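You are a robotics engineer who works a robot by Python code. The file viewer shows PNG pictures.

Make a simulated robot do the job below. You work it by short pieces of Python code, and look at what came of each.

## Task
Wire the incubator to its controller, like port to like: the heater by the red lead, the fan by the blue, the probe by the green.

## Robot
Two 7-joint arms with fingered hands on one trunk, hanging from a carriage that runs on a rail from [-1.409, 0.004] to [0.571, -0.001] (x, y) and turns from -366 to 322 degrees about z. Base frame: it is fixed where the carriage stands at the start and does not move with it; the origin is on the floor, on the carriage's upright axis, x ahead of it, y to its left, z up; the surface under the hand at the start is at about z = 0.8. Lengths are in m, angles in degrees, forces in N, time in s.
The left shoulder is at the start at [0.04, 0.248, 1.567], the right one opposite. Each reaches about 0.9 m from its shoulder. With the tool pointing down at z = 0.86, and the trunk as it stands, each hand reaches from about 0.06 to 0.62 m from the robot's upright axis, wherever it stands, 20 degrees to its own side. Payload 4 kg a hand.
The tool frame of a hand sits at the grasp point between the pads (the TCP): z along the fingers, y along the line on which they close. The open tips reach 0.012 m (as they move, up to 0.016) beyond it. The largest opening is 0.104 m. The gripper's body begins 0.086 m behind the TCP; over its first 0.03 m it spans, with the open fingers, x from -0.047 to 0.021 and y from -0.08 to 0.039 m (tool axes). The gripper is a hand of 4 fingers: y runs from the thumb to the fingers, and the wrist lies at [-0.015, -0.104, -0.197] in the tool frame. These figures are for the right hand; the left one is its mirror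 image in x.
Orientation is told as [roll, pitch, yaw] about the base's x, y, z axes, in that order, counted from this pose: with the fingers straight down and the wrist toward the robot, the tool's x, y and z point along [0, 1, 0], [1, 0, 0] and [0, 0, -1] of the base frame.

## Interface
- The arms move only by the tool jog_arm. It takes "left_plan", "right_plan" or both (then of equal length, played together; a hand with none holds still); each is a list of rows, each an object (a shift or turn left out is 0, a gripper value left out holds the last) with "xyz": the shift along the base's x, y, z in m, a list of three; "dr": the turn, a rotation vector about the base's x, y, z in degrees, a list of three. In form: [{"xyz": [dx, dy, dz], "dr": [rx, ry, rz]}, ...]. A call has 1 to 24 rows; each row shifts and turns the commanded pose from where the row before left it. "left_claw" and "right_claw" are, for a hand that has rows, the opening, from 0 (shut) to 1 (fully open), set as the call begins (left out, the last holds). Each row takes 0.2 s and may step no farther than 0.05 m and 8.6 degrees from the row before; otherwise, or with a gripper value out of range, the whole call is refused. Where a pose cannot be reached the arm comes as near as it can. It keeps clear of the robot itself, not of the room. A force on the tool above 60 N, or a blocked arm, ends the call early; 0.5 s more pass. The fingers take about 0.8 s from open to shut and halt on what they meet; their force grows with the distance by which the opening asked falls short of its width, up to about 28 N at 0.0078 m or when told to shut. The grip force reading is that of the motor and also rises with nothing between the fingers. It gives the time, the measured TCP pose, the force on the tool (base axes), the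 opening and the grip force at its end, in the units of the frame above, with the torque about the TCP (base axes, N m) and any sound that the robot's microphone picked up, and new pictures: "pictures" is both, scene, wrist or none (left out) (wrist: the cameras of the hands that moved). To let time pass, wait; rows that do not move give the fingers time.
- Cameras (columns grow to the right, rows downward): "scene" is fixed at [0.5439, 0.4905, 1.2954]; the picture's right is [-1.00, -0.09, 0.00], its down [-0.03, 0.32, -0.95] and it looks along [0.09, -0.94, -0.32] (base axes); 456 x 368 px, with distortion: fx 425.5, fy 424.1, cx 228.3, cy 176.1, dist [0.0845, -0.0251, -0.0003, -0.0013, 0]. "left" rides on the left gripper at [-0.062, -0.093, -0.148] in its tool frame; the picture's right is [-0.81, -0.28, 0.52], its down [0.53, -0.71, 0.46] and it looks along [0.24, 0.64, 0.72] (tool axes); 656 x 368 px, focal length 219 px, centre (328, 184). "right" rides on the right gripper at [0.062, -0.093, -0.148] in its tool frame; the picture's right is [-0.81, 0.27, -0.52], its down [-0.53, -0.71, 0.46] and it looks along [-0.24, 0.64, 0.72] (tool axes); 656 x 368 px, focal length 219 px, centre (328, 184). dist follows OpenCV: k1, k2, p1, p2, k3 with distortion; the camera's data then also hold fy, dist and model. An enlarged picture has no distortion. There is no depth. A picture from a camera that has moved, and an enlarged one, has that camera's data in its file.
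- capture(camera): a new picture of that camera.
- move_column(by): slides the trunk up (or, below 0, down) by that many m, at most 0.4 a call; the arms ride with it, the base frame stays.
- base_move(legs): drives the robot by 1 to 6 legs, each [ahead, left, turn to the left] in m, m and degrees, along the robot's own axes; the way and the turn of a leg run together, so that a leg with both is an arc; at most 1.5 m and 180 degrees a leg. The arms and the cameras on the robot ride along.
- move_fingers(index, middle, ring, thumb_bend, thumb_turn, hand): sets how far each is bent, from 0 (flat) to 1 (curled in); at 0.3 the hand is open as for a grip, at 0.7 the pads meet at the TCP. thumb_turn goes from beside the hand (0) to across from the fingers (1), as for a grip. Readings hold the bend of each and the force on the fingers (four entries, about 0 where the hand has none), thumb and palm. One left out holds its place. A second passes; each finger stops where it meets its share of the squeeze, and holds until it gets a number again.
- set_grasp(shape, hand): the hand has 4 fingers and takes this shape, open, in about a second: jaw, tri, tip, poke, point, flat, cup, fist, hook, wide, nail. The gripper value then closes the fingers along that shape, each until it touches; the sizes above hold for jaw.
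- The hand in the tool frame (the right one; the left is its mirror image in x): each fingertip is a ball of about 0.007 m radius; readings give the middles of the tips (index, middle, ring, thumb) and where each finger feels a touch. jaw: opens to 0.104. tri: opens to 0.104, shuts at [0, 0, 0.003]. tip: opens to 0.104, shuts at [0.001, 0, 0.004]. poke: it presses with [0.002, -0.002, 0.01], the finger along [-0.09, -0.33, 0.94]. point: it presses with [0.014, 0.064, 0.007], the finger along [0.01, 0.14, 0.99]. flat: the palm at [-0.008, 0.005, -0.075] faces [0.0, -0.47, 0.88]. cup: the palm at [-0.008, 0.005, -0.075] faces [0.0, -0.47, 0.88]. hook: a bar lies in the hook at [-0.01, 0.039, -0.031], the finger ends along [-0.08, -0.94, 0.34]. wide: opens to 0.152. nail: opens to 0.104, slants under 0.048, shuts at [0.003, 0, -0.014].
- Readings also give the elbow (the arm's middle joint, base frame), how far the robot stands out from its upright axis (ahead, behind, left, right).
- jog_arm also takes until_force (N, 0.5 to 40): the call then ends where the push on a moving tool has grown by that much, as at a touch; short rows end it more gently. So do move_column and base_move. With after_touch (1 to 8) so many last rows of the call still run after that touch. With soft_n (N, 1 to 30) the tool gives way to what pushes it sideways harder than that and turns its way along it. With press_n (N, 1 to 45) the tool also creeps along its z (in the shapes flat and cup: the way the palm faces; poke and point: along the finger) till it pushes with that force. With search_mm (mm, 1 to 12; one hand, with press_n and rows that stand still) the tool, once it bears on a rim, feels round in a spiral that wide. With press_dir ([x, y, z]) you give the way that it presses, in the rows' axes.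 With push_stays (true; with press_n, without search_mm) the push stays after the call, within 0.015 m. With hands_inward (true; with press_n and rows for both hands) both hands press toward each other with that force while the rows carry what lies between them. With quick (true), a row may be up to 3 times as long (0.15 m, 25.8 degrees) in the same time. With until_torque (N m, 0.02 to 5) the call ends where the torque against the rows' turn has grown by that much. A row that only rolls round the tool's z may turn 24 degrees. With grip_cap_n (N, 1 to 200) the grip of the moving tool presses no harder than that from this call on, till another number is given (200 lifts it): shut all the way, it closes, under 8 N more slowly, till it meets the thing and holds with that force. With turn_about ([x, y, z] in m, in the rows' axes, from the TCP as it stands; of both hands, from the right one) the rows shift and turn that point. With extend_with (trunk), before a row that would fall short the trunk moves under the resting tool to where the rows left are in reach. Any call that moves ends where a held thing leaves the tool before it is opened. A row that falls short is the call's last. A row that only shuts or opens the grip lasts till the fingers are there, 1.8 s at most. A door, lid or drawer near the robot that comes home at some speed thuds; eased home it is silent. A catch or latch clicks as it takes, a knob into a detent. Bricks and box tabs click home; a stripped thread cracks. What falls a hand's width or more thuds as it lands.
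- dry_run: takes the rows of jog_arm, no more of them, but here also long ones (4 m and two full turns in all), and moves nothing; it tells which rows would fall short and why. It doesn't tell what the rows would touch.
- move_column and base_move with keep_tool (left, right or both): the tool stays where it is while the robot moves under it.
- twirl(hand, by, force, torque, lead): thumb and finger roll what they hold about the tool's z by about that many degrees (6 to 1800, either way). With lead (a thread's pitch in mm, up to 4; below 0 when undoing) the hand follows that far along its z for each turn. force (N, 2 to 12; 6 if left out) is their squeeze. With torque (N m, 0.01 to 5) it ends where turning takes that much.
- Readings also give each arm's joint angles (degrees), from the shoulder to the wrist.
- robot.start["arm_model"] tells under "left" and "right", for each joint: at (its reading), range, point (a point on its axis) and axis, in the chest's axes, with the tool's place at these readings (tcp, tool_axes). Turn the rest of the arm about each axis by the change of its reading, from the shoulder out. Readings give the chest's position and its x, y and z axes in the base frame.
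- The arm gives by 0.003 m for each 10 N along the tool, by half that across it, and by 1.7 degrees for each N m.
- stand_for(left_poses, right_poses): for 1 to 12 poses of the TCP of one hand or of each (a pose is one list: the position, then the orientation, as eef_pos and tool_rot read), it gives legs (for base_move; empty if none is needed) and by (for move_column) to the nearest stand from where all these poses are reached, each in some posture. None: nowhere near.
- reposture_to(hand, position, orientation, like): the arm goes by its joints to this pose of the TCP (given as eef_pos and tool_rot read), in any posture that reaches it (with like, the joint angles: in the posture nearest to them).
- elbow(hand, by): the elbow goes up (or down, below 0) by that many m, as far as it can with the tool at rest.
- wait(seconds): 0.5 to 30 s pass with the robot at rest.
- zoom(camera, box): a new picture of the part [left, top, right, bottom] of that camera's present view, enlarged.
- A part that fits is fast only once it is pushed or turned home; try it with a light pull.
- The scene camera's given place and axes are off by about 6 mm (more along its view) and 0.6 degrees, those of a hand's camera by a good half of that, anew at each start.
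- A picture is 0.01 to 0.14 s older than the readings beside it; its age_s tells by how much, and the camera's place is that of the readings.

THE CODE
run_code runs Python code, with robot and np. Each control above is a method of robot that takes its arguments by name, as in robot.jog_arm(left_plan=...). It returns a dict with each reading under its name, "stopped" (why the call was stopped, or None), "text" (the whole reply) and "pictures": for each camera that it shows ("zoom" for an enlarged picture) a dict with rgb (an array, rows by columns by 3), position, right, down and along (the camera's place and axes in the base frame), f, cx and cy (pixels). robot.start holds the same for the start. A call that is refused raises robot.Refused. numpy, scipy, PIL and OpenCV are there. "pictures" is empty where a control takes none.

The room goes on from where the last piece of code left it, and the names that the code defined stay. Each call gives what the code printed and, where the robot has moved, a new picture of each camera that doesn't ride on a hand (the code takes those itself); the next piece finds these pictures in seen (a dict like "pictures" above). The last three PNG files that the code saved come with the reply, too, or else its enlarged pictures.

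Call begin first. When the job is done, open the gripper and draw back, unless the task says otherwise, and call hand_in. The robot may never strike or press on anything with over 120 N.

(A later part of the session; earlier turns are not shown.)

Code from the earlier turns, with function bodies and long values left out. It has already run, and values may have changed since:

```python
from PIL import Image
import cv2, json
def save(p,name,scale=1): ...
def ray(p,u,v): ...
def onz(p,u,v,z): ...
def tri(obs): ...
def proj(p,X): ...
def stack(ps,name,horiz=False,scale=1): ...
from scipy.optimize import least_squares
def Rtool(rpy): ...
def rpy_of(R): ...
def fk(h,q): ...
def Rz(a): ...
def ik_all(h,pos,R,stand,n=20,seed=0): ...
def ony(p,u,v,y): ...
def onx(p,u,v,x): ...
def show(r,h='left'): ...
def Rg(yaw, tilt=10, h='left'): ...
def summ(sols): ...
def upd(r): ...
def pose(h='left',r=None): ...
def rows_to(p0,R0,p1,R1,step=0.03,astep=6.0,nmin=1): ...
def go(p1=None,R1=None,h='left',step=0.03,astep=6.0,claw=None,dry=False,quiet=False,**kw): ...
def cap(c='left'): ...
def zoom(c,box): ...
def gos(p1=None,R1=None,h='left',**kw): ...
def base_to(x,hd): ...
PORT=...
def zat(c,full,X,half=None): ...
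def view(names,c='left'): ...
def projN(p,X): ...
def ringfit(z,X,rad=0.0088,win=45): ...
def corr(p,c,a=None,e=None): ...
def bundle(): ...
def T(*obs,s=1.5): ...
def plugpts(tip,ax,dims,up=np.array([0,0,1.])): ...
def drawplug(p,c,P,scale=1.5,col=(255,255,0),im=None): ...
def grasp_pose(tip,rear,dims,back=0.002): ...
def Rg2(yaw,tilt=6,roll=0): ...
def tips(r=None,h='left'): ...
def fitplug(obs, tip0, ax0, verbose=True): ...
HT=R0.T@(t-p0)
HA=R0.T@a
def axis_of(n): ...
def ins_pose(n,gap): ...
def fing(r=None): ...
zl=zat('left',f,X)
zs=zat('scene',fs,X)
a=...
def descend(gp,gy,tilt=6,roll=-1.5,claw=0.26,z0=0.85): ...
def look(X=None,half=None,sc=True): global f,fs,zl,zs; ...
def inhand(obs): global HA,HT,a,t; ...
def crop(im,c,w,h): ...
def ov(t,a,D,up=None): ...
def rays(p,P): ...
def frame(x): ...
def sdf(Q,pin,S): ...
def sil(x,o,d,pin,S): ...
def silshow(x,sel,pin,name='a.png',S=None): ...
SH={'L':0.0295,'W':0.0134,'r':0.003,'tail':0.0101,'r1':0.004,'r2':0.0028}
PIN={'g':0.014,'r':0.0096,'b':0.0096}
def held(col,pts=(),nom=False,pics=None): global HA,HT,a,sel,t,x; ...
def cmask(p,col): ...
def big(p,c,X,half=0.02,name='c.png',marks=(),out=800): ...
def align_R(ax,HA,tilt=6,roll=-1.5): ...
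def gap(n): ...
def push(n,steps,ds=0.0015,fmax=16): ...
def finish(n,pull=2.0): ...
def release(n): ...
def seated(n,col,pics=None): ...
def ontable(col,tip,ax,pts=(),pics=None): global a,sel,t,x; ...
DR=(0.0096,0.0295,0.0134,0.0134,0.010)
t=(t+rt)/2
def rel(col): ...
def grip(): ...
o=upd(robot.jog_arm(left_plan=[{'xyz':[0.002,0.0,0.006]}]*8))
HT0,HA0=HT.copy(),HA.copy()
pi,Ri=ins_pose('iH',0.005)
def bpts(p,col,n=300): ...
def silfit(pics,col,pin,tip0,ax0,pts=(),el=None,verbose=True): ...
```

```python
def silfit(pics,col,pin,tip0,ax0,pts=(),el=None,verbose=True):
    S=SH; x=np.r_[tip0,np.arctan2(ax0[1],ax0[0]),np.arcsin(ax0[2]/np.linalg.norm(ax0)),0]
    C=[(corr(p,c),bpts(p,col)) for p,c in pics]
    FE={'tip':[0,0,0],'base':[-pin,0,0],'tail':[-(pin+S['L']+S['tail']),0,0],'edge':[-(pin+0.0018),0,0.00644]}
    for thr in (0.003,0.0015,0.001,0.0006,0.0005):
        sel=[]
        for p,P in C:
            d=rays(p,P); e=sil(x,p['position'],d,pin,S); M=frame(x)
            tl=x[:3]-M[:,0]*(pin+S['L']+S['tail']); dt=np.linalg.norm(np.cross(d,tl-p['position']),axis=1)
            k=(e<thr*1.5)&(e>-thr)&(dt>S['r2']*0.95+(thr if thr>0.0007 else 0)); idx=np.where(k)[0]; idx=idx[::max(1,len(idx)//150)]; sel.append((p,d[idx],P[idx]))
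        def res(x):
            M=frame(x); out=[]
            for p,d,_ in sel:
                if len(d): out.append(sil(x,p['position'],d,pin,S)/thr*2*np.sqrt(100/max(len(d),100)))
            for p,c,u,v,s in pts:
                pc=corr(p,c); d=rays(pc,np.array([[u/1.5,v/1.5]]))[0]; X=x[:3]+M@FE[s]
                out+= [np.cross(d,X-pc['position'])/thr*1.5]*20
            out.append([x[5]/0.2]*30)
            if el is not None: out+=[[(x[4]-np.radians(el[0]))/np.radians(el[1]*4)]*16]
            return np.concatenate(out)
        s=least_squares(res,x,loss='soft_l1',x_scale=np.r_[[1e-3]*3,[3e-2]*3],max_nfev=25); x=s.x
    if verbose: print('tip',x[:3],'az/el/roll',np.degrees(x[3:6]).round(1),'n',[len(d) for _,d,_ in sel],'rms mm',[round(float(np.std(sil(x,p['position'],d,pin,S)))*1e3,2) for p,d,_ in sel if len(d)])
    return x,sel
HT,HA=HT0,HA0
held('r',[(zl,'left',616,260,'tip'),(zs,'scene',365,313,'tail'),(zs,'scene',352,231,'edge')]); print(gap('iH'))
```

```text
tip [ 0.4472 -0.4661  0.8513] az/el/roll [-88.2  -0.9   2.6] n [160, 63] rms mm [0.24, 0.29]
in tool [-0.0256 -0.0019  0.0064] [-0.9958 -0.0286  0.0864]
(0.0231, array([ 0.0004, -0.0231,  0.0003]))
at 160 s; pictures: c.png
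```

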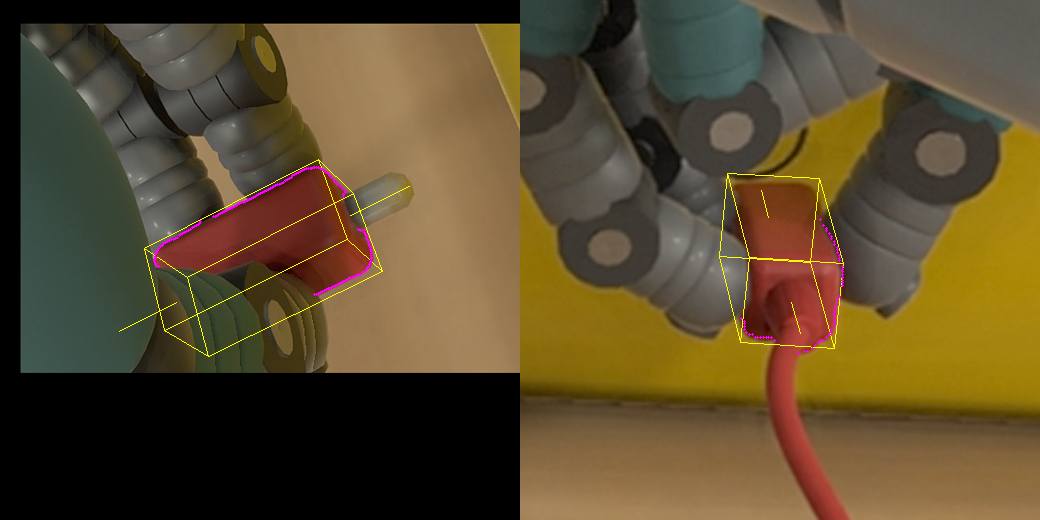

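```python
def approach(n,g=0.003):
    pi,Ri=ins_pose(n,g); print('to',pi,rpy_of(Ri))
    gos(pi,Ri,step=0.003,astep=2,until_force=3); upd(robot.wait(seconds=0.5)); print(gap(n))
def check(n,col):
    look(); p0,R0=pose(); t=p0+R0@HT; a=R0@HA; pin=PIN[col]; ax=axis_of(n)
    g=(PORT[n]-t)@ax; e_ideal=PORT[n]-ax*(g+pin+0.0018)+[0,0,0.00644]; tl_ideal=PORT[n]-ax*(g+pin+0.0396)
    big(zs,'scene',PORT[n]-ax*0.02,0.025,marks=[(PORT[n],(0,255,255)),(e_ideal,(255,255,0)),(tl_ideal,(255,255,0))])
    pc=corr(zl,'left'); im=cv2.resize(np.array(zl['rgb']),None,fx=1.5,fy=1.5,interpolation=cv2.INTER_CUBIC)
    for X,c in[(PORT[n],(0,255,255)),(PORT[n]-ax*g,(255,255,0)),(PORT[n]-ax*(g+pin),(255,255,0))]:
        q=projN(pc,[X])[0]*1.5; cv2.drawMarker(im,(int(q[0]),int(q[1])),c,cv2.MARKER_CROSS,10)
    Image.fromarray(im).save('a.png')
approach('iH'); check('iH','r')
```

```text
to [ 0.4492 -0.4601  0.8558] [-5.0008 -1.4513  0.4863]
stop None | pos [0.4498, -0.4599, 0.8581] rot [-5.0, -1.6, 0.7] F [0.0, 0.2, -0.5] T [-0.01, 0.02, -0.02] w 0.0104 gf 14.5 elbow [0.4789, -0.1107, 1.0989] q [18.7, 4.3, -40.6, 74.8, -21.6, -99.7, 115.5]
(0.0032, array([-0.0008, -0.0032, -0.0023]))
at 162 s; pictures: scene, b.png, c.png, a.png
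```

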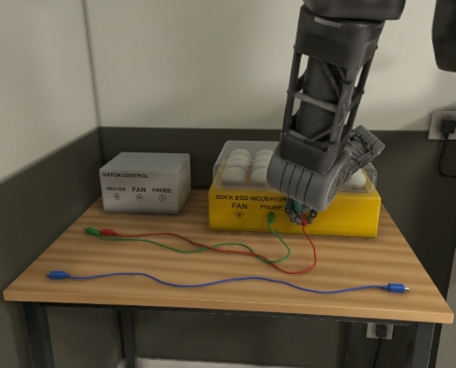

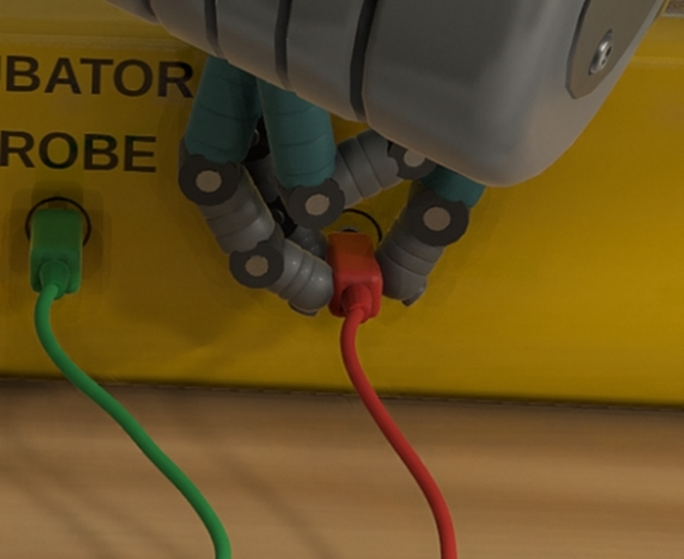

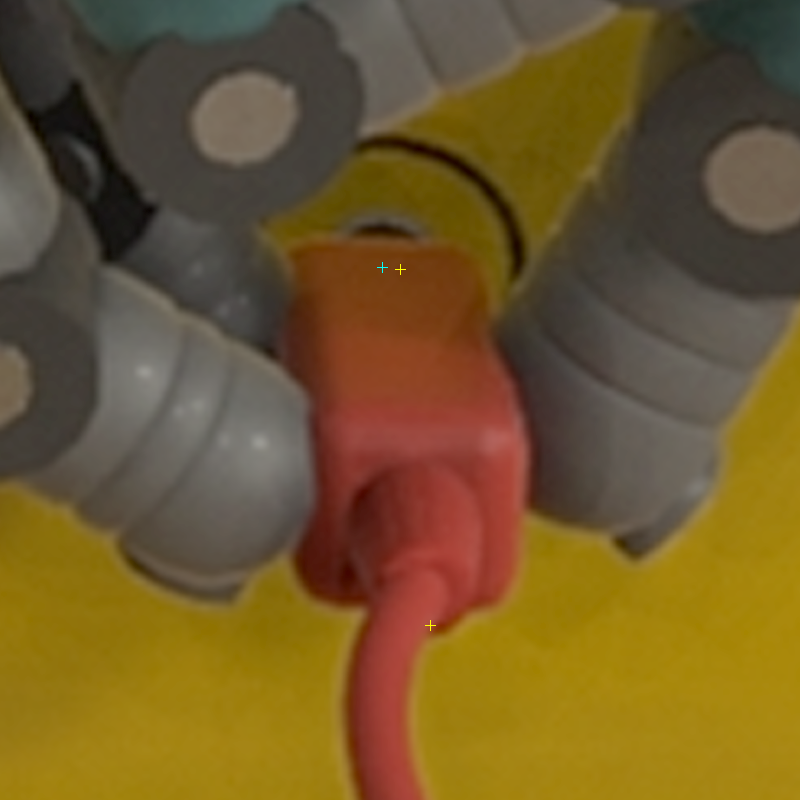

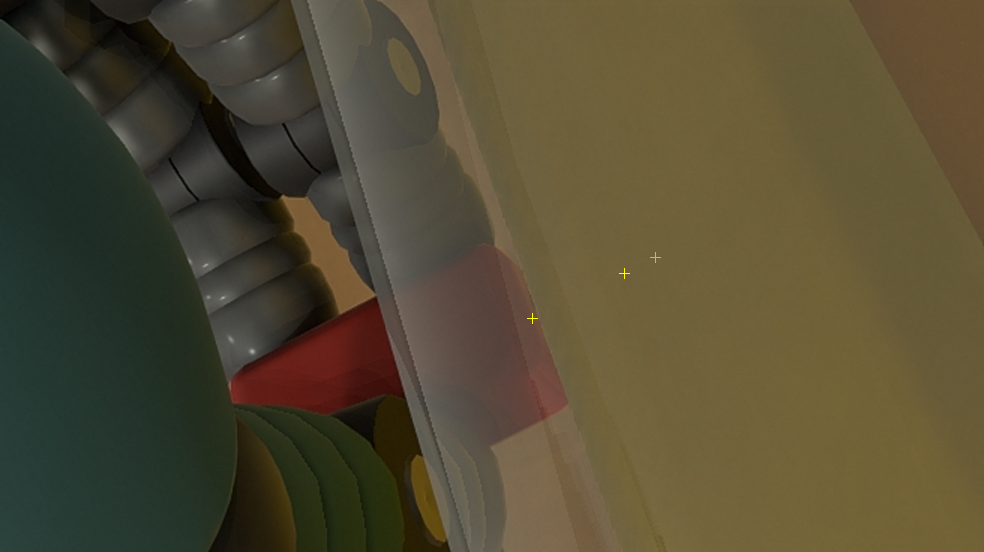

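```python
def push(n,steps,ds=0.0015,fmax=16,stop_snap=True):
    ax=axis_of(n)
    for i in range(steps):
        o=upd(robot.jog_arm(left_plan=[{'xyz':(ax*ds/2).tolist()}]*2+[{}]*3))
        F=np.array(o.get('left_mean force',o['left_force'])); g,d=gap(n)
        snd=[l for l in o['text'].split('\n') if 'heard' in l]
        print(i,'depth',-g,'off',d[[0,2]],'F',F,'tipx',[o['left_fingertips'][k][0] for k in (0,1,3)],'w',o['left_grip_width'],snd,o['stopped'] or '')
        if snd and stop_snap: return True
        if -F@ax>fmax or o['stopped']: break
        if -F@ax>5 and -g<0.002: print('on the rim?'); break
    return False
upd(robot.jog_arm(left_plan=[{'xyz':[-0.001,0,-0.002]},{},{}])); print(gap('iH'))
ok=push('iH',16); fing(); check('iH','r')
```

```text
(0.0022, array([ 0.001 , -0.0022,  0.0002]))
0 depth -0.0018 off [0.0009 0.0002] F [ 0.01 -0.21  0.4 ] tipx [-0.0091, 0.0091, 0.0004] w 0.0104 [] 
1 depth 0.0007 off [ 0.0007 -0.0002] F [-0.28  0.12 -0.12] tipx [-0.0091, 0.0091, 0.0004] w 0.0104 [] 
2 depth 0.0017 off [0.0008 0.0013] F [-0.41  1.22  0.47] tipx [-0.0079, 0.0079, 0.0004] w 0.0104 [] 
3 depth 0.003 off [0.0009 0.0019] F [0.82 2.72 0.82] tipx [-0.0078, 0.0079, 0.0004] w 0.0105 [] 
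4 depth 0.0031 off [0.     0.0022] F [-0.12  3.27  1.01] tipx [-0.0076, 0.0077, 0.0004] w 0.0098 [] 
5 depth 0.0044 off [0.0004 0.0021] F [0.17 4.54 1.07] tipx [-0.008, 0.009, 0.0004] w 0.01 [] 
6 depth 0.005 off [0.0014 0.0006] F [0.52 6.04 1.14] tipx [-0.008, 0.0091, 0.0004] w 0.0095 [] 
7 depth 0.0063 off [0.0007 0.0014] F [0.25 6.96 1.21] tipx [-0.008, 0.0091, 0.0012] w 0.0107 [] 
8 depth 0.0062 off [0.0006 0.0016] F [0.92 7.58 0.96] tipx [-0.008, 0.0091, -0.0005] w 0.0109 [] 
9 depth 0.0061 off [0.0016 0.0024] F [0.43 9.52 1.11] tipx [-0.0088, 0.0091, 0.0009] w 0.0109 [] 
10 depth 0.0092 off [0.0005 0.0009] F [0.18 9.34 1.85] tipx [-0.0083, 0.0091, 0.0004] w 0.0104 [] 
11 depth 0.0097 off [0.0006 0.0027] F [-0.21  8.18  1.89] tipx [-0.0079, 0.0096, 0.0008] w 0.0113 ['heard: snap'] 
  w 0.0113 gf 18.5 tips [[-0.0079, 0.0109, 0.0023], [0.0096, 0.0114, 0.0023], [0.0008, -0.0118, 0.0017]] ff [8.4, 8.1, 17.1] touch [[-0.0079, 0.0069, 0.0023], [0.0099, 0.0067, 0.0032], None, [0.0015, -0.0073, 0.0023]] bend [0.67, 0.67, 1.0, 0.66, 1.0]
at 178 s; pictures: scene, b.png, c.png, a.png
```

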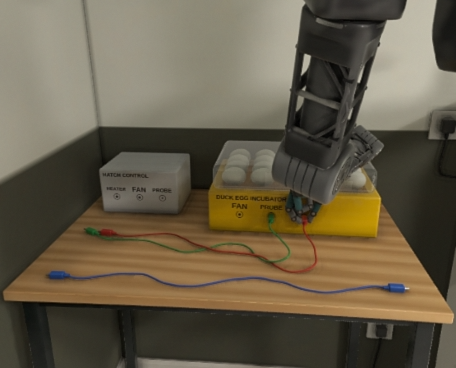

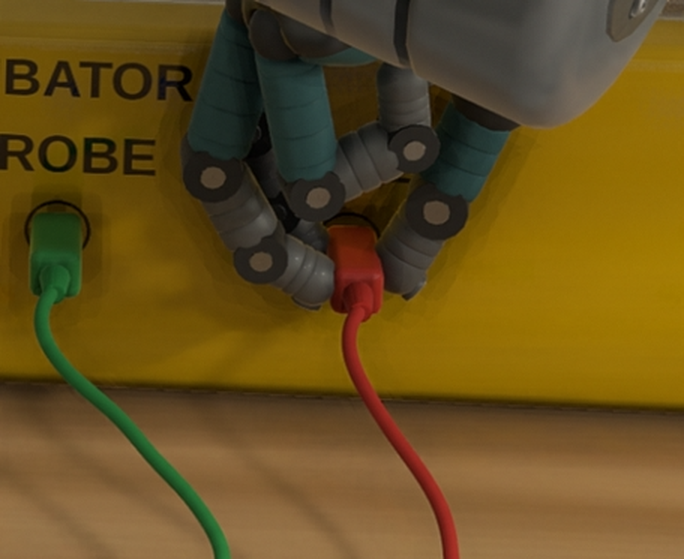

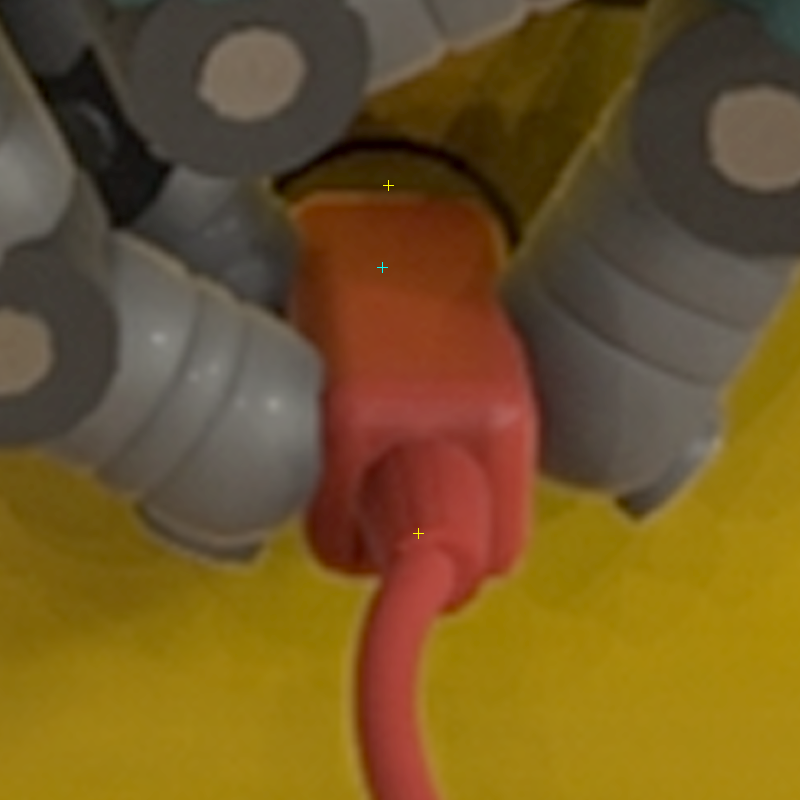

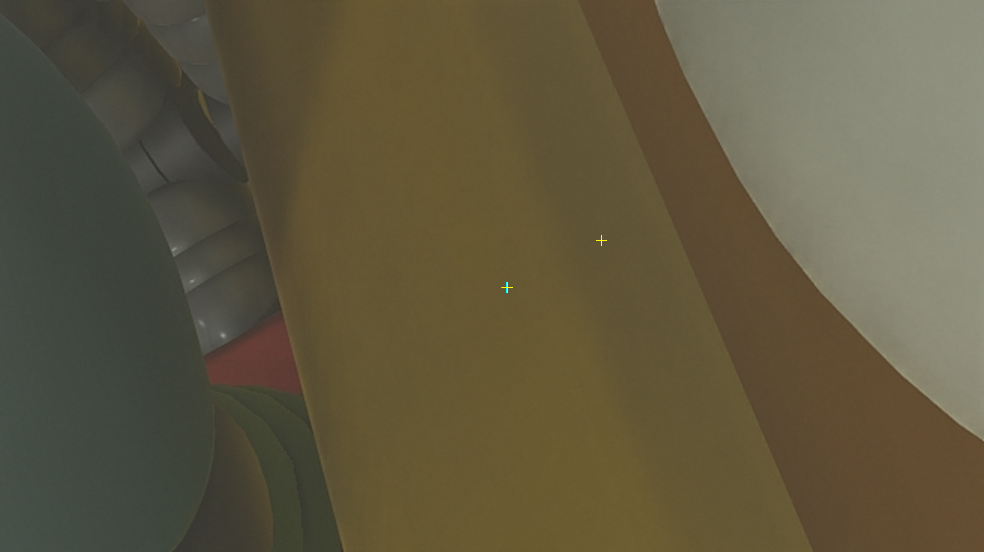

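```python
upd(robot.jog_arm(left_plan=[{'xyz':[0,0,0.0012]},{}]))
push('iH',2,stop_snap=False); finish('iH'); release('iH')
gos([0.40,-0.35,0.92],Rg2(-35,8))
look(PORT['iH']+[0,0.015,0]); seated('iH','r')
```

```text
0 depth 0.0097 off [0.0009 0.0015] F [-0.49  8.01  1.54] tipx [-0.0084, 0.0096, 0.0008] w 0.0112 [] 
1 depth 0.0118 off [0.0008 0.0019] F [-0.71 10.43  1.95] tipx [-0.0084, 0.0096, 0.0008] w 0.0113 [] 
 back 0 depth 0.0118 F [-0.47  8.22  2.06] []
 back 1 depth 0.0116 F [-0.12  6.8   0.97] []
 back 2 depth 0.0113 F [0.07 4.97 0.38] []
 back 3 depth 0.0116 F [0.07 4.93 0.04] []
 back 4 depth 0.0097 F [ 0.35  2.6  -0.36] []
 back 5 depth 0.0094 F [ 0.14  0.76 -1.84] []
 back 6 depth 0.0092 F [-0.06  0.59 -0.25] []
 back 7 depth 0.0094 F [-0.64 -1.63 -1.33] []
 back 8 depth 0.0091 F [-0.39 -4.14 -1.39] []
F [-0.33, -0.94, -0.43] (-0.0095, array([0.0025, 0.0094, 0.0003]))
  w 0.0289 gf 0.1 tips [[-0.0087, 0.0209, 0.004], [0.0094, 0.0206, 0.0027], [0.0004, -0.0222, 0.003]] ff [0.1, 0.1, 0.0] touch None bend [0.59, 0.6, 0.95, 0.59, 1.0]
stop None | pos [0.4487, -0.3972, 0.9128] rot [-4.9, -1.6, 0.7] F [0.2, -0.7, -1.0] T [0.0, -0.01, 0.02] w 0.0289 gf 0.1 elbow [0.5067, -0.0582, 1.0878] q [10.1, 10.8, -40.8, 97.7, -23.1, -111.5, 112.1]
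stop None | pos [0.4004, -0.3482, 0.9199] rot [-8.0, 0.0, -35.4] F [-0.5, 0.0, -0.7] T [0.0, 0.03, 0.0] w 0.0289 gf 0.1 elbow [0.5822, 0.0046, 1.0972] q [3.1, 26.8, -51.8, 117.0, -19.0, -94.8, 98.0]
tip [ 0.447  -0.4972  0.8528] az/el/roll [-90.3   2.   -3.4] n [188, 143] rms mm [0.11, 0.26]
iH depth 0.008025796439240833 of 0.0096
at 199 s; pictures: scene, a.png, b.png, c.png
```

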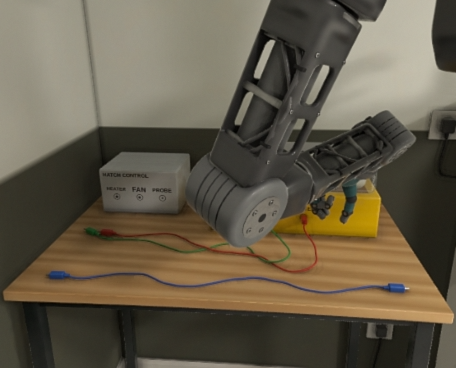

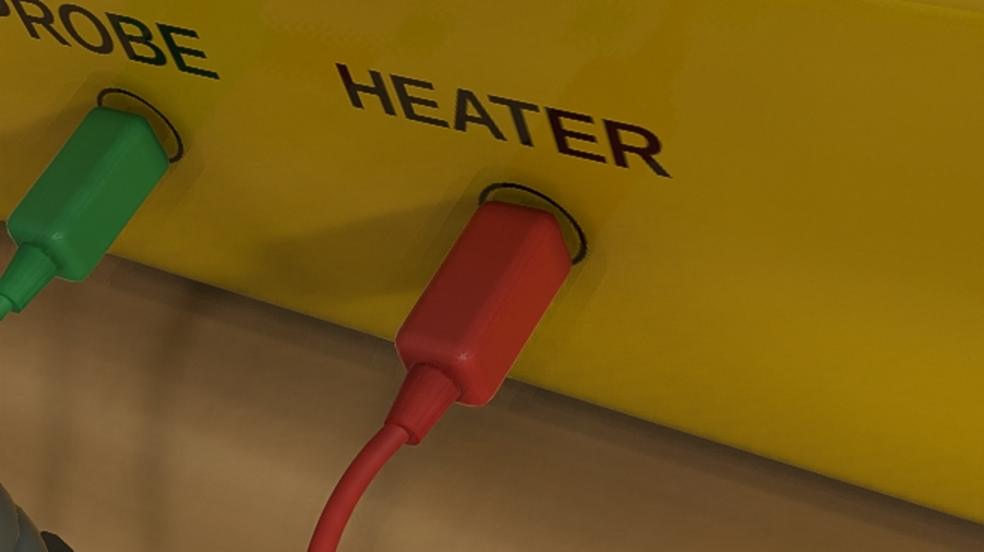

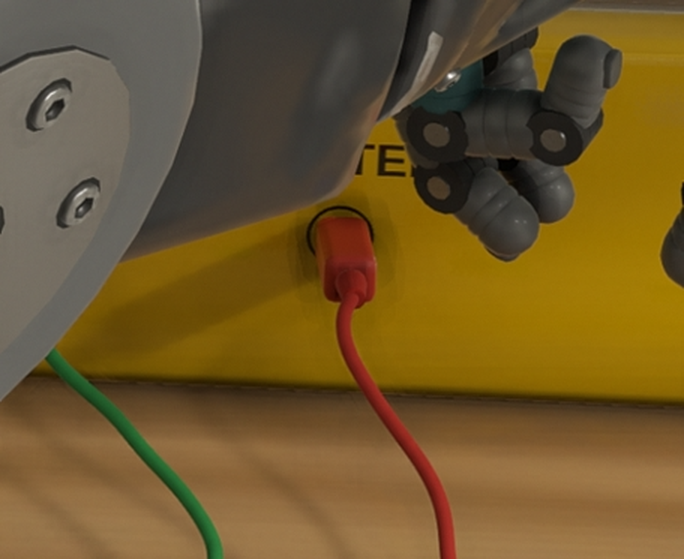

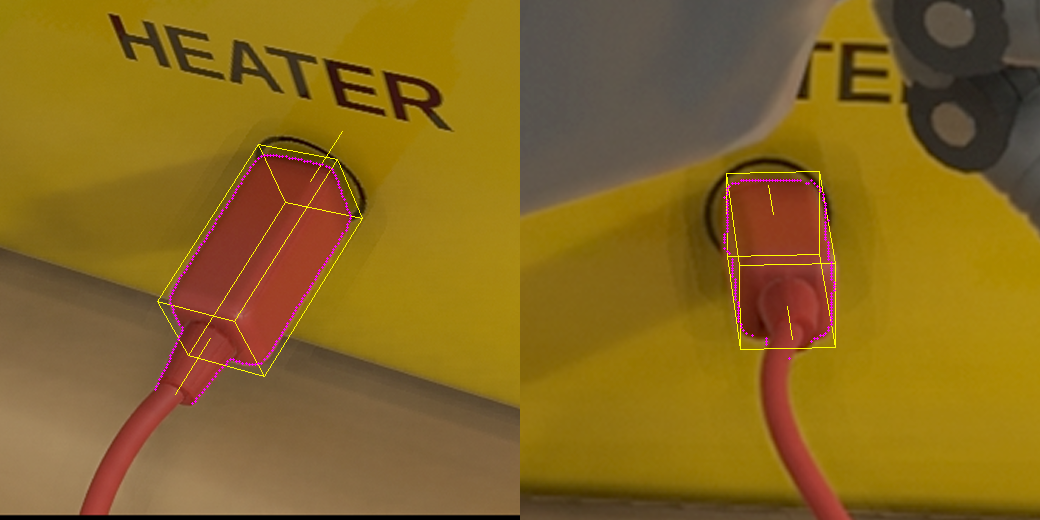

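```python
gos([0.35,-0.27,0.89],Rg2(-85,6))
b0=np.array([0.258,-0.257,0.808]); look(b0+[0.02,0,0])
ontable('b',b0,[-1,0,0]); ontable('b',t,a)
gp,gy=grasp_pose(t,t-a,DR,back=0.0015); print(gp,gy)
```

```text
stop None | pos [0.35, -0.2717, 0.8908] rot [-6.3, -0.2, -84.7] F [0.7, -0.2, 0.5] T [0.0, -0.01, -0.02] w 0.0289 gf 0.0 elbow [0.664, 0.0318, 1.1527] q [3.0, 45.5, -65.5, 125.1, -13.6, -64.0, 74.8]
tip [ 0.2588 -0.2623  0.8081] az/el/roll [180.4   0.3  -2.3] n [215, 249] rms mm [0.21, 0.12]
tip [ 0.2589 -0.2623  0.8081] az/el/roll [-179.6    0.3   -2.3] n [212, 272] rms mm [0.2, 0.12]
[ 0.2848 -0.2622  0.8081] -89.61169319651927
at 202 s; pictures: scene, a.png, b.png, c.png
```

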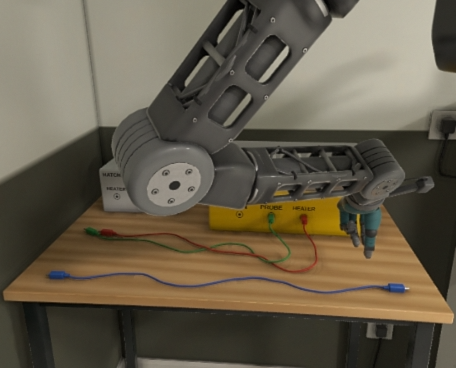

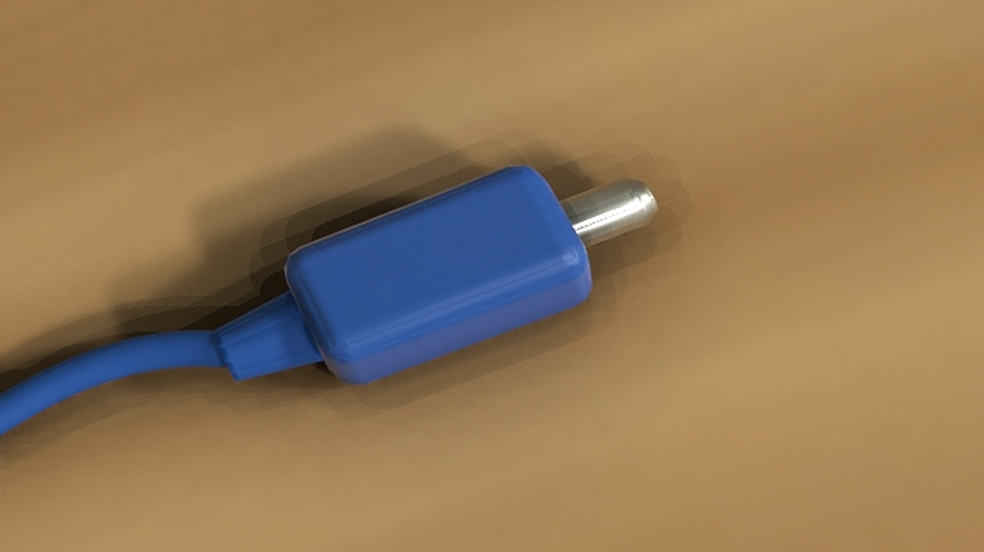

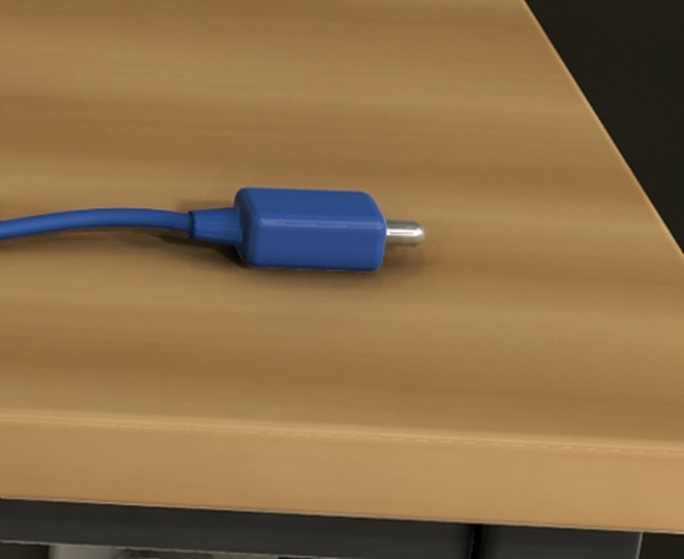

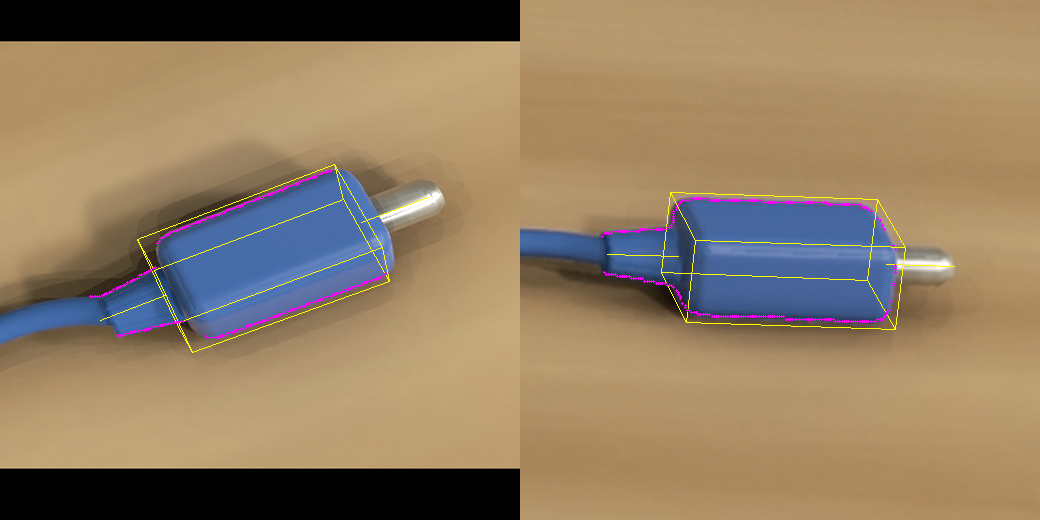

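```python
descend(gp,gy); look(); ontable('b',t,a); rel('b')
```

```text
stop stopped in row 12 (left hand): the force on the tool changed by as much as was asked; the commanded pose now lies on the row's line, as far along as the tool got | pos [0.285, -0.2629, 0.8131] rot [-6.1, -1.6, -89.6] F [0.2, 0.4, 0.6] T [0.0, -0.03, 0.01] w 0.0277 gf 0.0 elbow [0.6088, 0.0226, 1.1128] q [2.7, 33.5, -72.2, 108.1, -24.0, -56.8, 77.4]
target [ 0.2848 -0.2622  0.8081] tips [[0.27595385256490157, -0.28294360359190707, 0.8105152037540737], [0.29438783829416926, -0.2838611052893273, 0.8088761916222127], [0.2848921647090764, -0.24277843713634256, 0.810019240438802]] [0.0, 0.0, 0.1, 0.0, 0.3, 0.0]
tip [ 0.2591 -0.2618  0.809 ] az/el/roll [-180.8    1.7   -1.9] n [154, 160] rms mm [0.19, 0.18]
plug centre in tool [-0.001  -0.0009  0.0049] axis [-0.9968 -0.0208  0.0767]
at 207 s; pictures: scene, a.png, b.png, c.png
```

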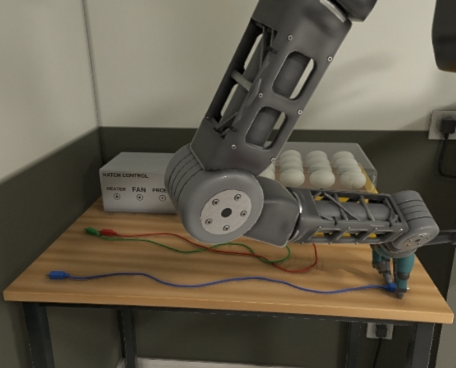

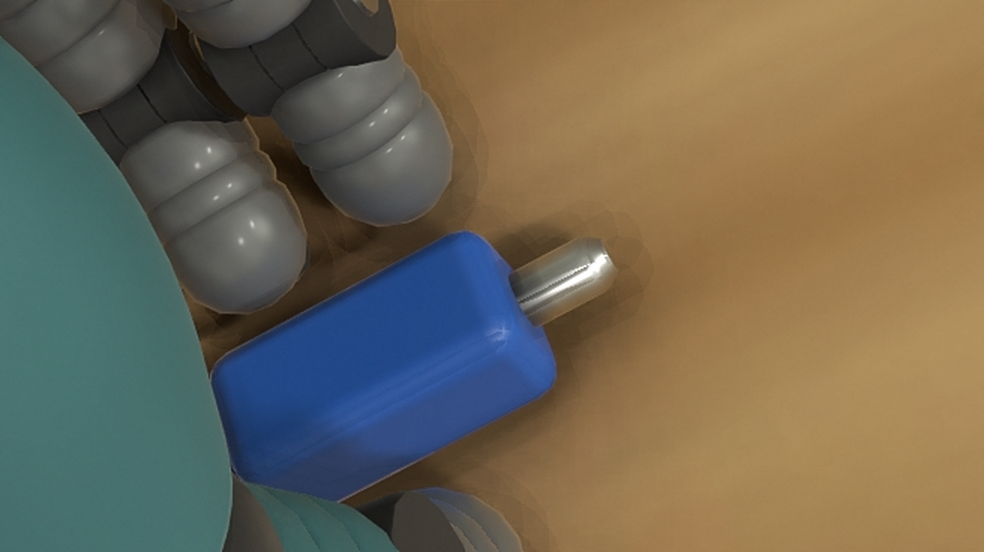

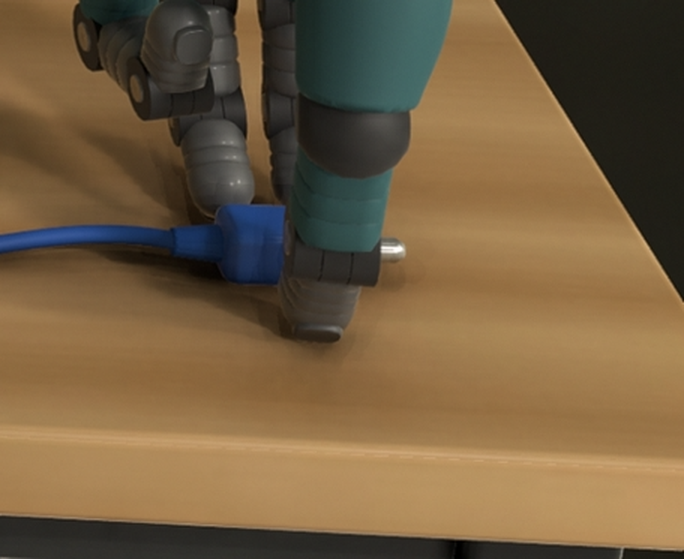

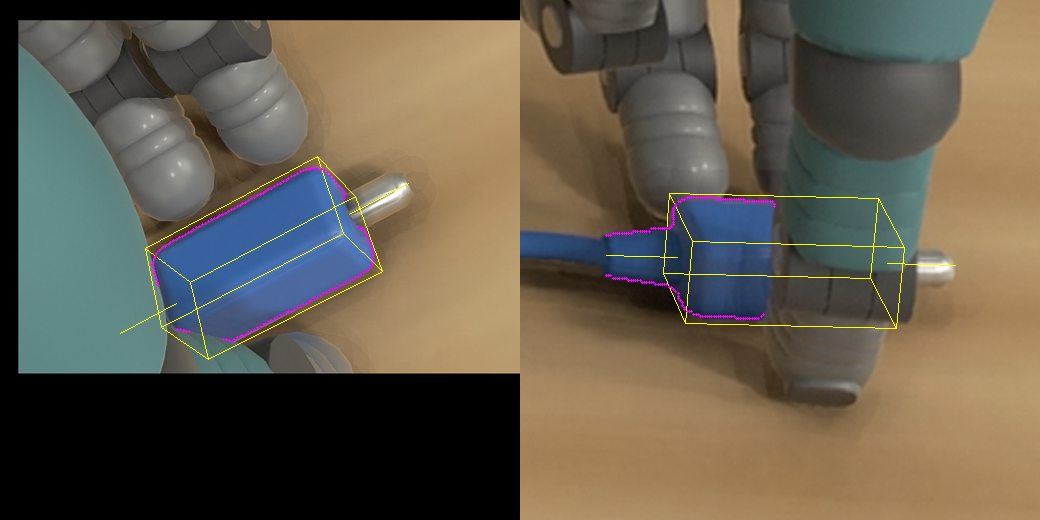

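```python
grip()
o=upd(robot.jog_arm(left_plan=[{'xyz':[0.003,0.0,0.007]}]*8)); fing()
look(); held('b',nom=True)
pi,Ri=ins_pose('iF',0.02); print(pi,rpy_of(Ri))
gos([0.44,-0.31,0.885],Rg2(-55,7,-1.5),step=0.012,astep=4)
gos([0.57,-0.36,0.88],Rg2(-15,7,-1.5),step=0.012,astep=4)
gos([pi[0],-0.41,0.862],Ri,step=0.012,astep=4); fing()
gos(pi,Ri,step=0.008)
look()
```

```text
w 0.0108 gf 16.6 tips [[-0.0094, 0.0118, 0.0037], [0.009, 0.0116, 0.0037], [-0.0016, -0.0115, 0.0024]] ff [7.8, 6.7, 14.5] touch [[-0.008, 0.0071, 0.0041], [0.0087, 0.008, 0.003], None, [-0.0006, -0.0059, 0.0017]] bend [0.67, 0.67, 1.0, 0.65, 1.0]
  w 0.0107 gf 15.5 tips [[-0.0089, 0.0109, 0.0032], [0.0078, 0.012, 0.003], [-0.0007, -0.0131, 0.0013]] ff [7.0, 5.9, 12.9] touch [[-0.0089, 0.0074, 0.0045], [0.0084, 0.0083, 0.0022], None, [-0.0009, -0.0071, 0.0027]] bend [0.67, 0.67, 1.0, 0.66, 1.0]
tip [ 0.2824 -0.2596  0.8637] az/el/roll [-183.2   -0.2   -1.3] n [152, 180] rms mm [0.36, 0.25]
in tool [-0.0246 -0.0035  0.0071] [-0.9921 -0.0635  0.1086]
[ 0.6106 -0.4471  0.8565] [-6.3414 -1.4892  2.4875]
stop None | pos [0.4426, -0.3089, 0.8851] rot [-7.1, -1.3, -55.0] F [-0.3, -0.2, -0.7] T [-0.01, 0.01, -0.02] w 0.0107 gf 15.1 elbow [0.6625, 0.0434, 1.1496] q [-1.0, 44.7, -54.5, 121.0, -15.4, -74.0, 93.6]
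stop None | pos [0.5694, -0.3616, 0.8824] rot [-7.1, -1.5, -15.1] F [-0.2, 0.0, -0.1] T [-0.02, -0.01, 0.04] w 0.0114 gf 18.2 elbow [0.6363, 0.0165, 1.1291] q [2.4, 36.9, -39.3, 107.8, -9.3, -89.8, 109.1]
stop None | pos [0.6102, -0.4081, 0.8592] rot [-6.5, -1.6, 2.4] F [-0.3, -0.2, 0.4] T [-0.01, -0.04, 0.03] w 0.0114 gf 18.7 elbow [0.5977, -0.0461, 1.1144] q [11.4, 26.7, -34.9, 89.4, -9.6, -93.5, 113.8]
  w 0.0114 gf 18.7 tips [[-0.0081, 0.0115, 0.004], [0.0083, 0.0117, 0.0021], [-0.0002, -0.012, 0.0019]] ff [8.6, 6.6, 15.3] touch [[-0.008, 0.0073, 0.0026], [0.0085, 0.0081, 0.0018], None, [-0.0004, -0.0073, 0.0023]] bend [0.67, 0.68, 1.0, 0.66, 1.0]
stop None | pos [0.6086, -0.4496, 0.857] rot [-6.0, -1.3, 2.2] F [0.9, -0.8, 0.3] T [-0.01, -0.01, 0.0] w 0.0114 gf 18.3 elbow [0.5839, -0.0809, 1.115] q [18.1, 22.9, -36.1, 80.5, -8.9, -91.7, 112.3]
at 222 s; pictures: scene, c.png, a.png, b.png
```

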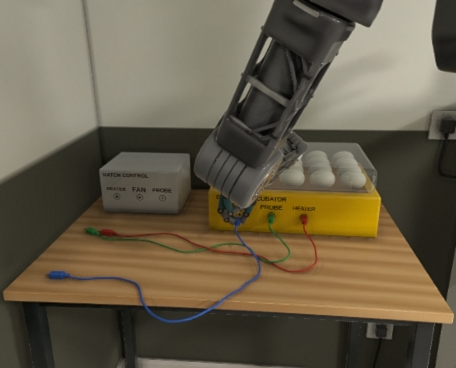

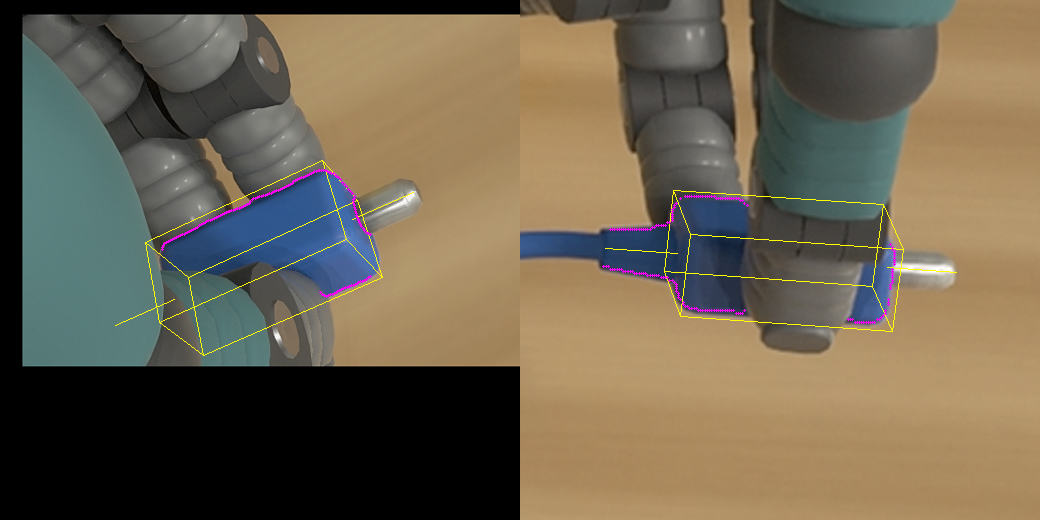

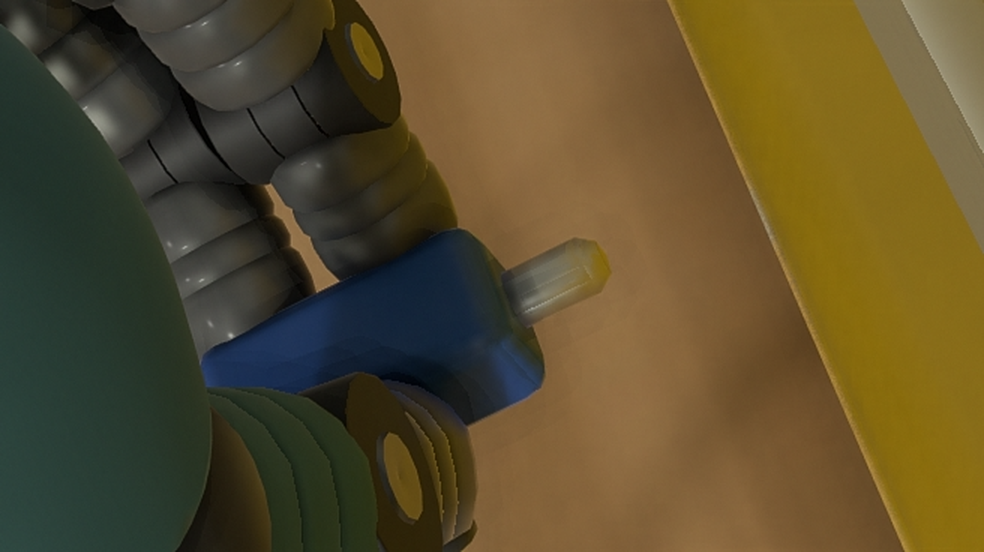

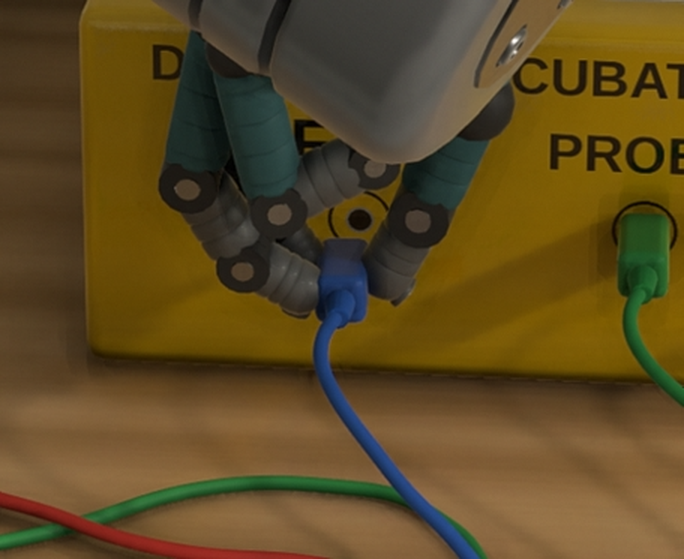

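```python
held('b',[(zl,'left',605,262,'tip'),(zs,'scene',335,319,'tail'),(zs,'scene',345,239,'edge')]); print(gap('iF'))
approach('iF'); check('iF','b')
```

```text
tip [ 0.6082 -0.4747  0.8524] az/el/roll [-91.7  -0.4  -9.9] n [212, 48] rms mm [0.22, 0.32]
in tool [-0.0245 -0.0015  0.0071] [-0.9917 -0.0678  0.1096]
(0.0177, array([-0.0002, -0.0177, -0.0004]))
to [ 0.6082 -0.4642  0.8565] [-6.3955 -1.275   2.7367]
stop None | pos [0.6105, -0.4627, 0.8574] rot [-6.6, -1.3, 2.9] F [0.1, 0.1, -0.3] T [-0.01, 0.0, 0.01] w 0.0114 gf 18.8 elbow [0.5769, -0.0896, 1.1169] q [20.1, 21.3, -36.1, 77.3, -9.3, -90.8, 112.3]
(0.0048, array([-0.0025, -0.0047, -0.0009]))
at 224 s; pictures: scene, b.png, c.png, a.png
```

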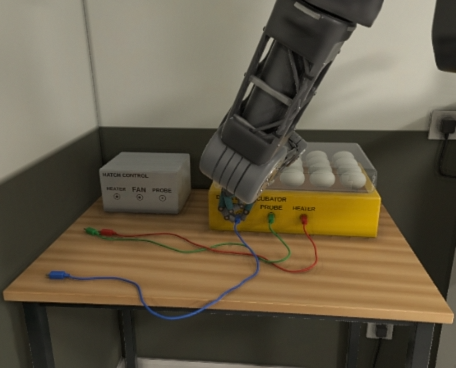

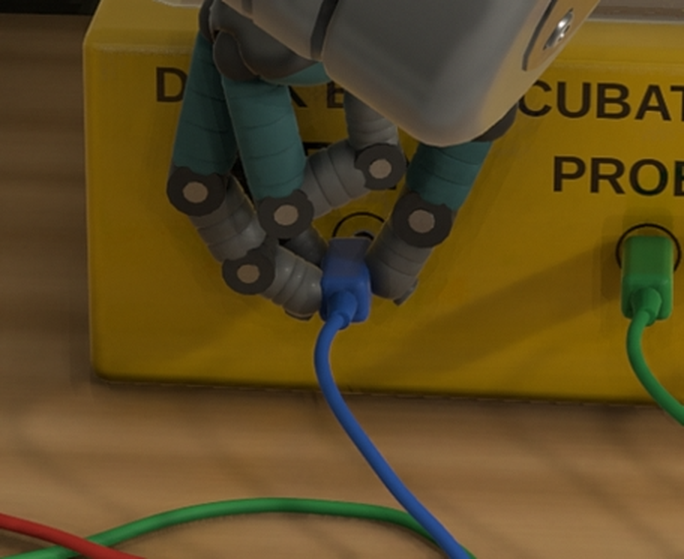

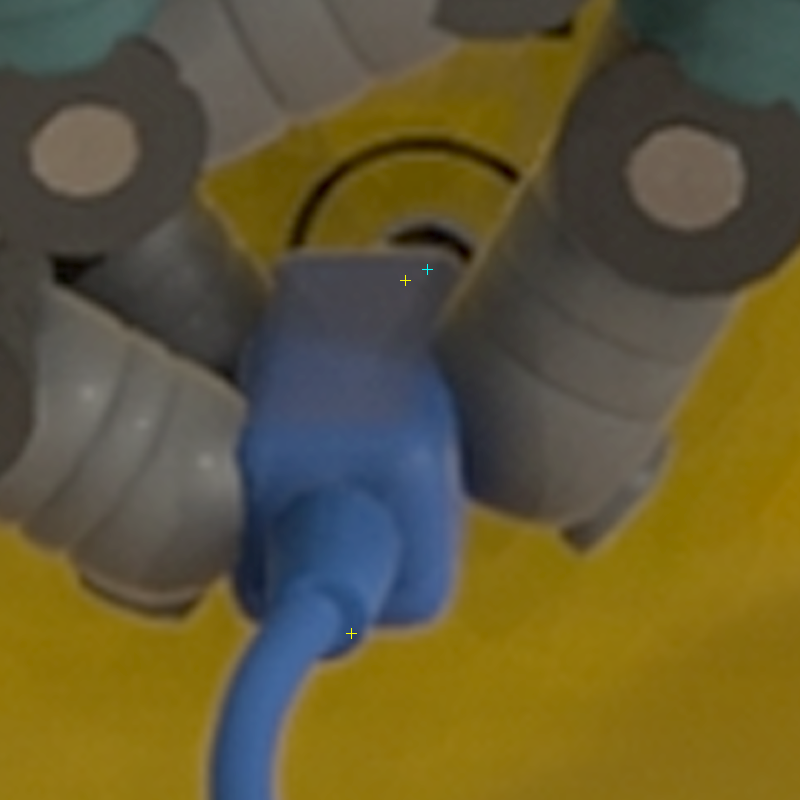

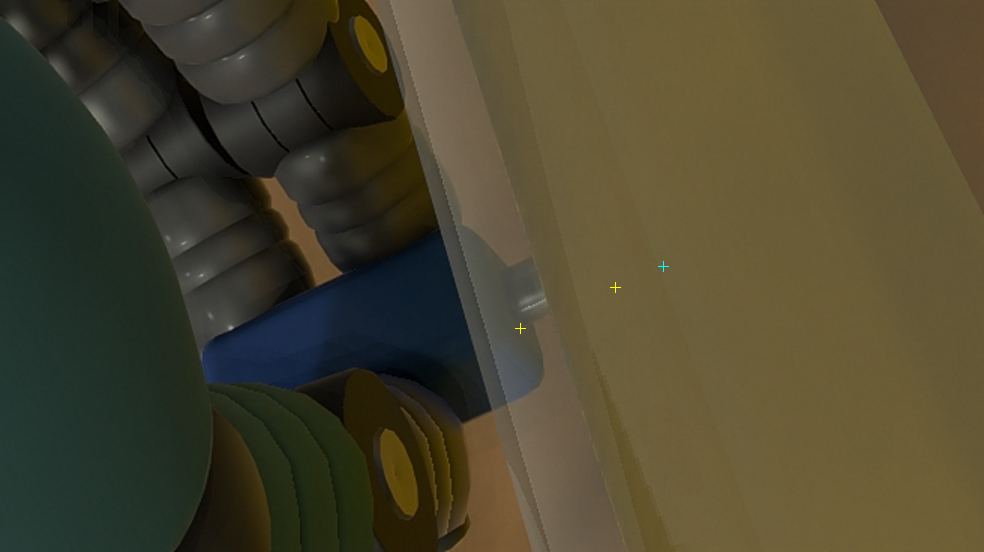

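```python
upd(robot.jog_arm(left_plan=[{'xyz':[-0.0021,0,-0.0012],'dr':[0.8,0,0]},{},{}])); print(gap('iF'))
ok=push('iF',18); fing(); check('iF','b')
```

```text
(0.0038, array([ 0.0003, -0.0038,  0.0015]))
0 depth -0.0023 off [0.0001 0.001 ] F [-0.05 -0.01 -0.09] tipx [-0.0085, 0.0085, 0.0003] w 0.0114 [] 
1 depth -0.0025 off [-0.0008  0.0009] F [-0.05 -0.15 -0.12] tipx [-0.0081, 0.0082, -0.0003] w 0.0121 [] 
2 depth -0.001 off [-0.0012  0.0011] F [ 0.34 -0.15  0.26] tipx [-0.0081, 0.0086, -0.0003] w 0.0105 [] 
3 depth 0.0008 off [0.0003 0.0014] F [ 0.44  0.83 -0.38] tipx [-0.0085, 0.0078, -0.0011] w 0.01 [] 
4 depth 0.0013 off [-0.0003  0.0019] F [1.48 2.37 0.14] tipx [-0.0085, 0.0078, -0.0011] w 0.01 [] 
5 depth 0.0026 off [-0.0003  0.0012] F [0.71 3.62 0.64] tipx [-0.0078, 0.0078, -0.001] w 0.0098 [] 
6 depth 0.0028 off [-0.0008  0.0018] F [0.66 3.82 0.41] tipx [-0.0089, 0.0092, -0.001] w 0.0094 [] 
7 depth 0.0047 off [-0.0005  0.0023] F [0.86 4.49 0.6 ] tipx [-0.0089, 0.0092, -0.001] w 0.0094 [] 
8 depth 0.0049 off [-0.0013  0.0019] F [1.13 6.54 0.79] tipx [-0.0089, 0.0092, -0.001] w 0.0099 [] 
9 depth 0.0059 off [-0.0009  0.0031] F [-0.1   8.49  1.43] tipx [-0.0076, 0.0092, 0.0002] w 0.0108 [] 
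10 depth 0.0063 off [-0.0007  0.0032] F [0.35 8.93 1.64] tipx [-0.0076, 0.0092, 0.0002] w 0.0109 [] 
11 depth 0.0072 off [-0.0009  0.0028] F [ 0.29 10.18  2.1 ] tipx [-0.0076, 0.0082, 0.0002] w 0.0109 [] 
12 depth 0.0093 off [0.0008 0.0021] F [0.32 8.72 1.85] tipx [-0.0089, 0.0077, -0.0011] w 0.0108 ['heard: snap'] 
  w 0.0108 gf 16.2 tips [[-0.0089, 0.0107, 0.0027], [0.0077, 0.0119, 0.003], [-0.0011, -0.0119, 0.0016]] ff [10.0, 6.0, 16.1] touch [[-0.0081, 0.0077, 0.0031], [0.009, 0.0088, 0.0025], None, [-0.0017, -0.0076, 0.0034]] bend [0.68, 0.67, 1.0, 0.66, 1.0]
at 240 s; pictures: scene, b.png, c.png, a.png
```

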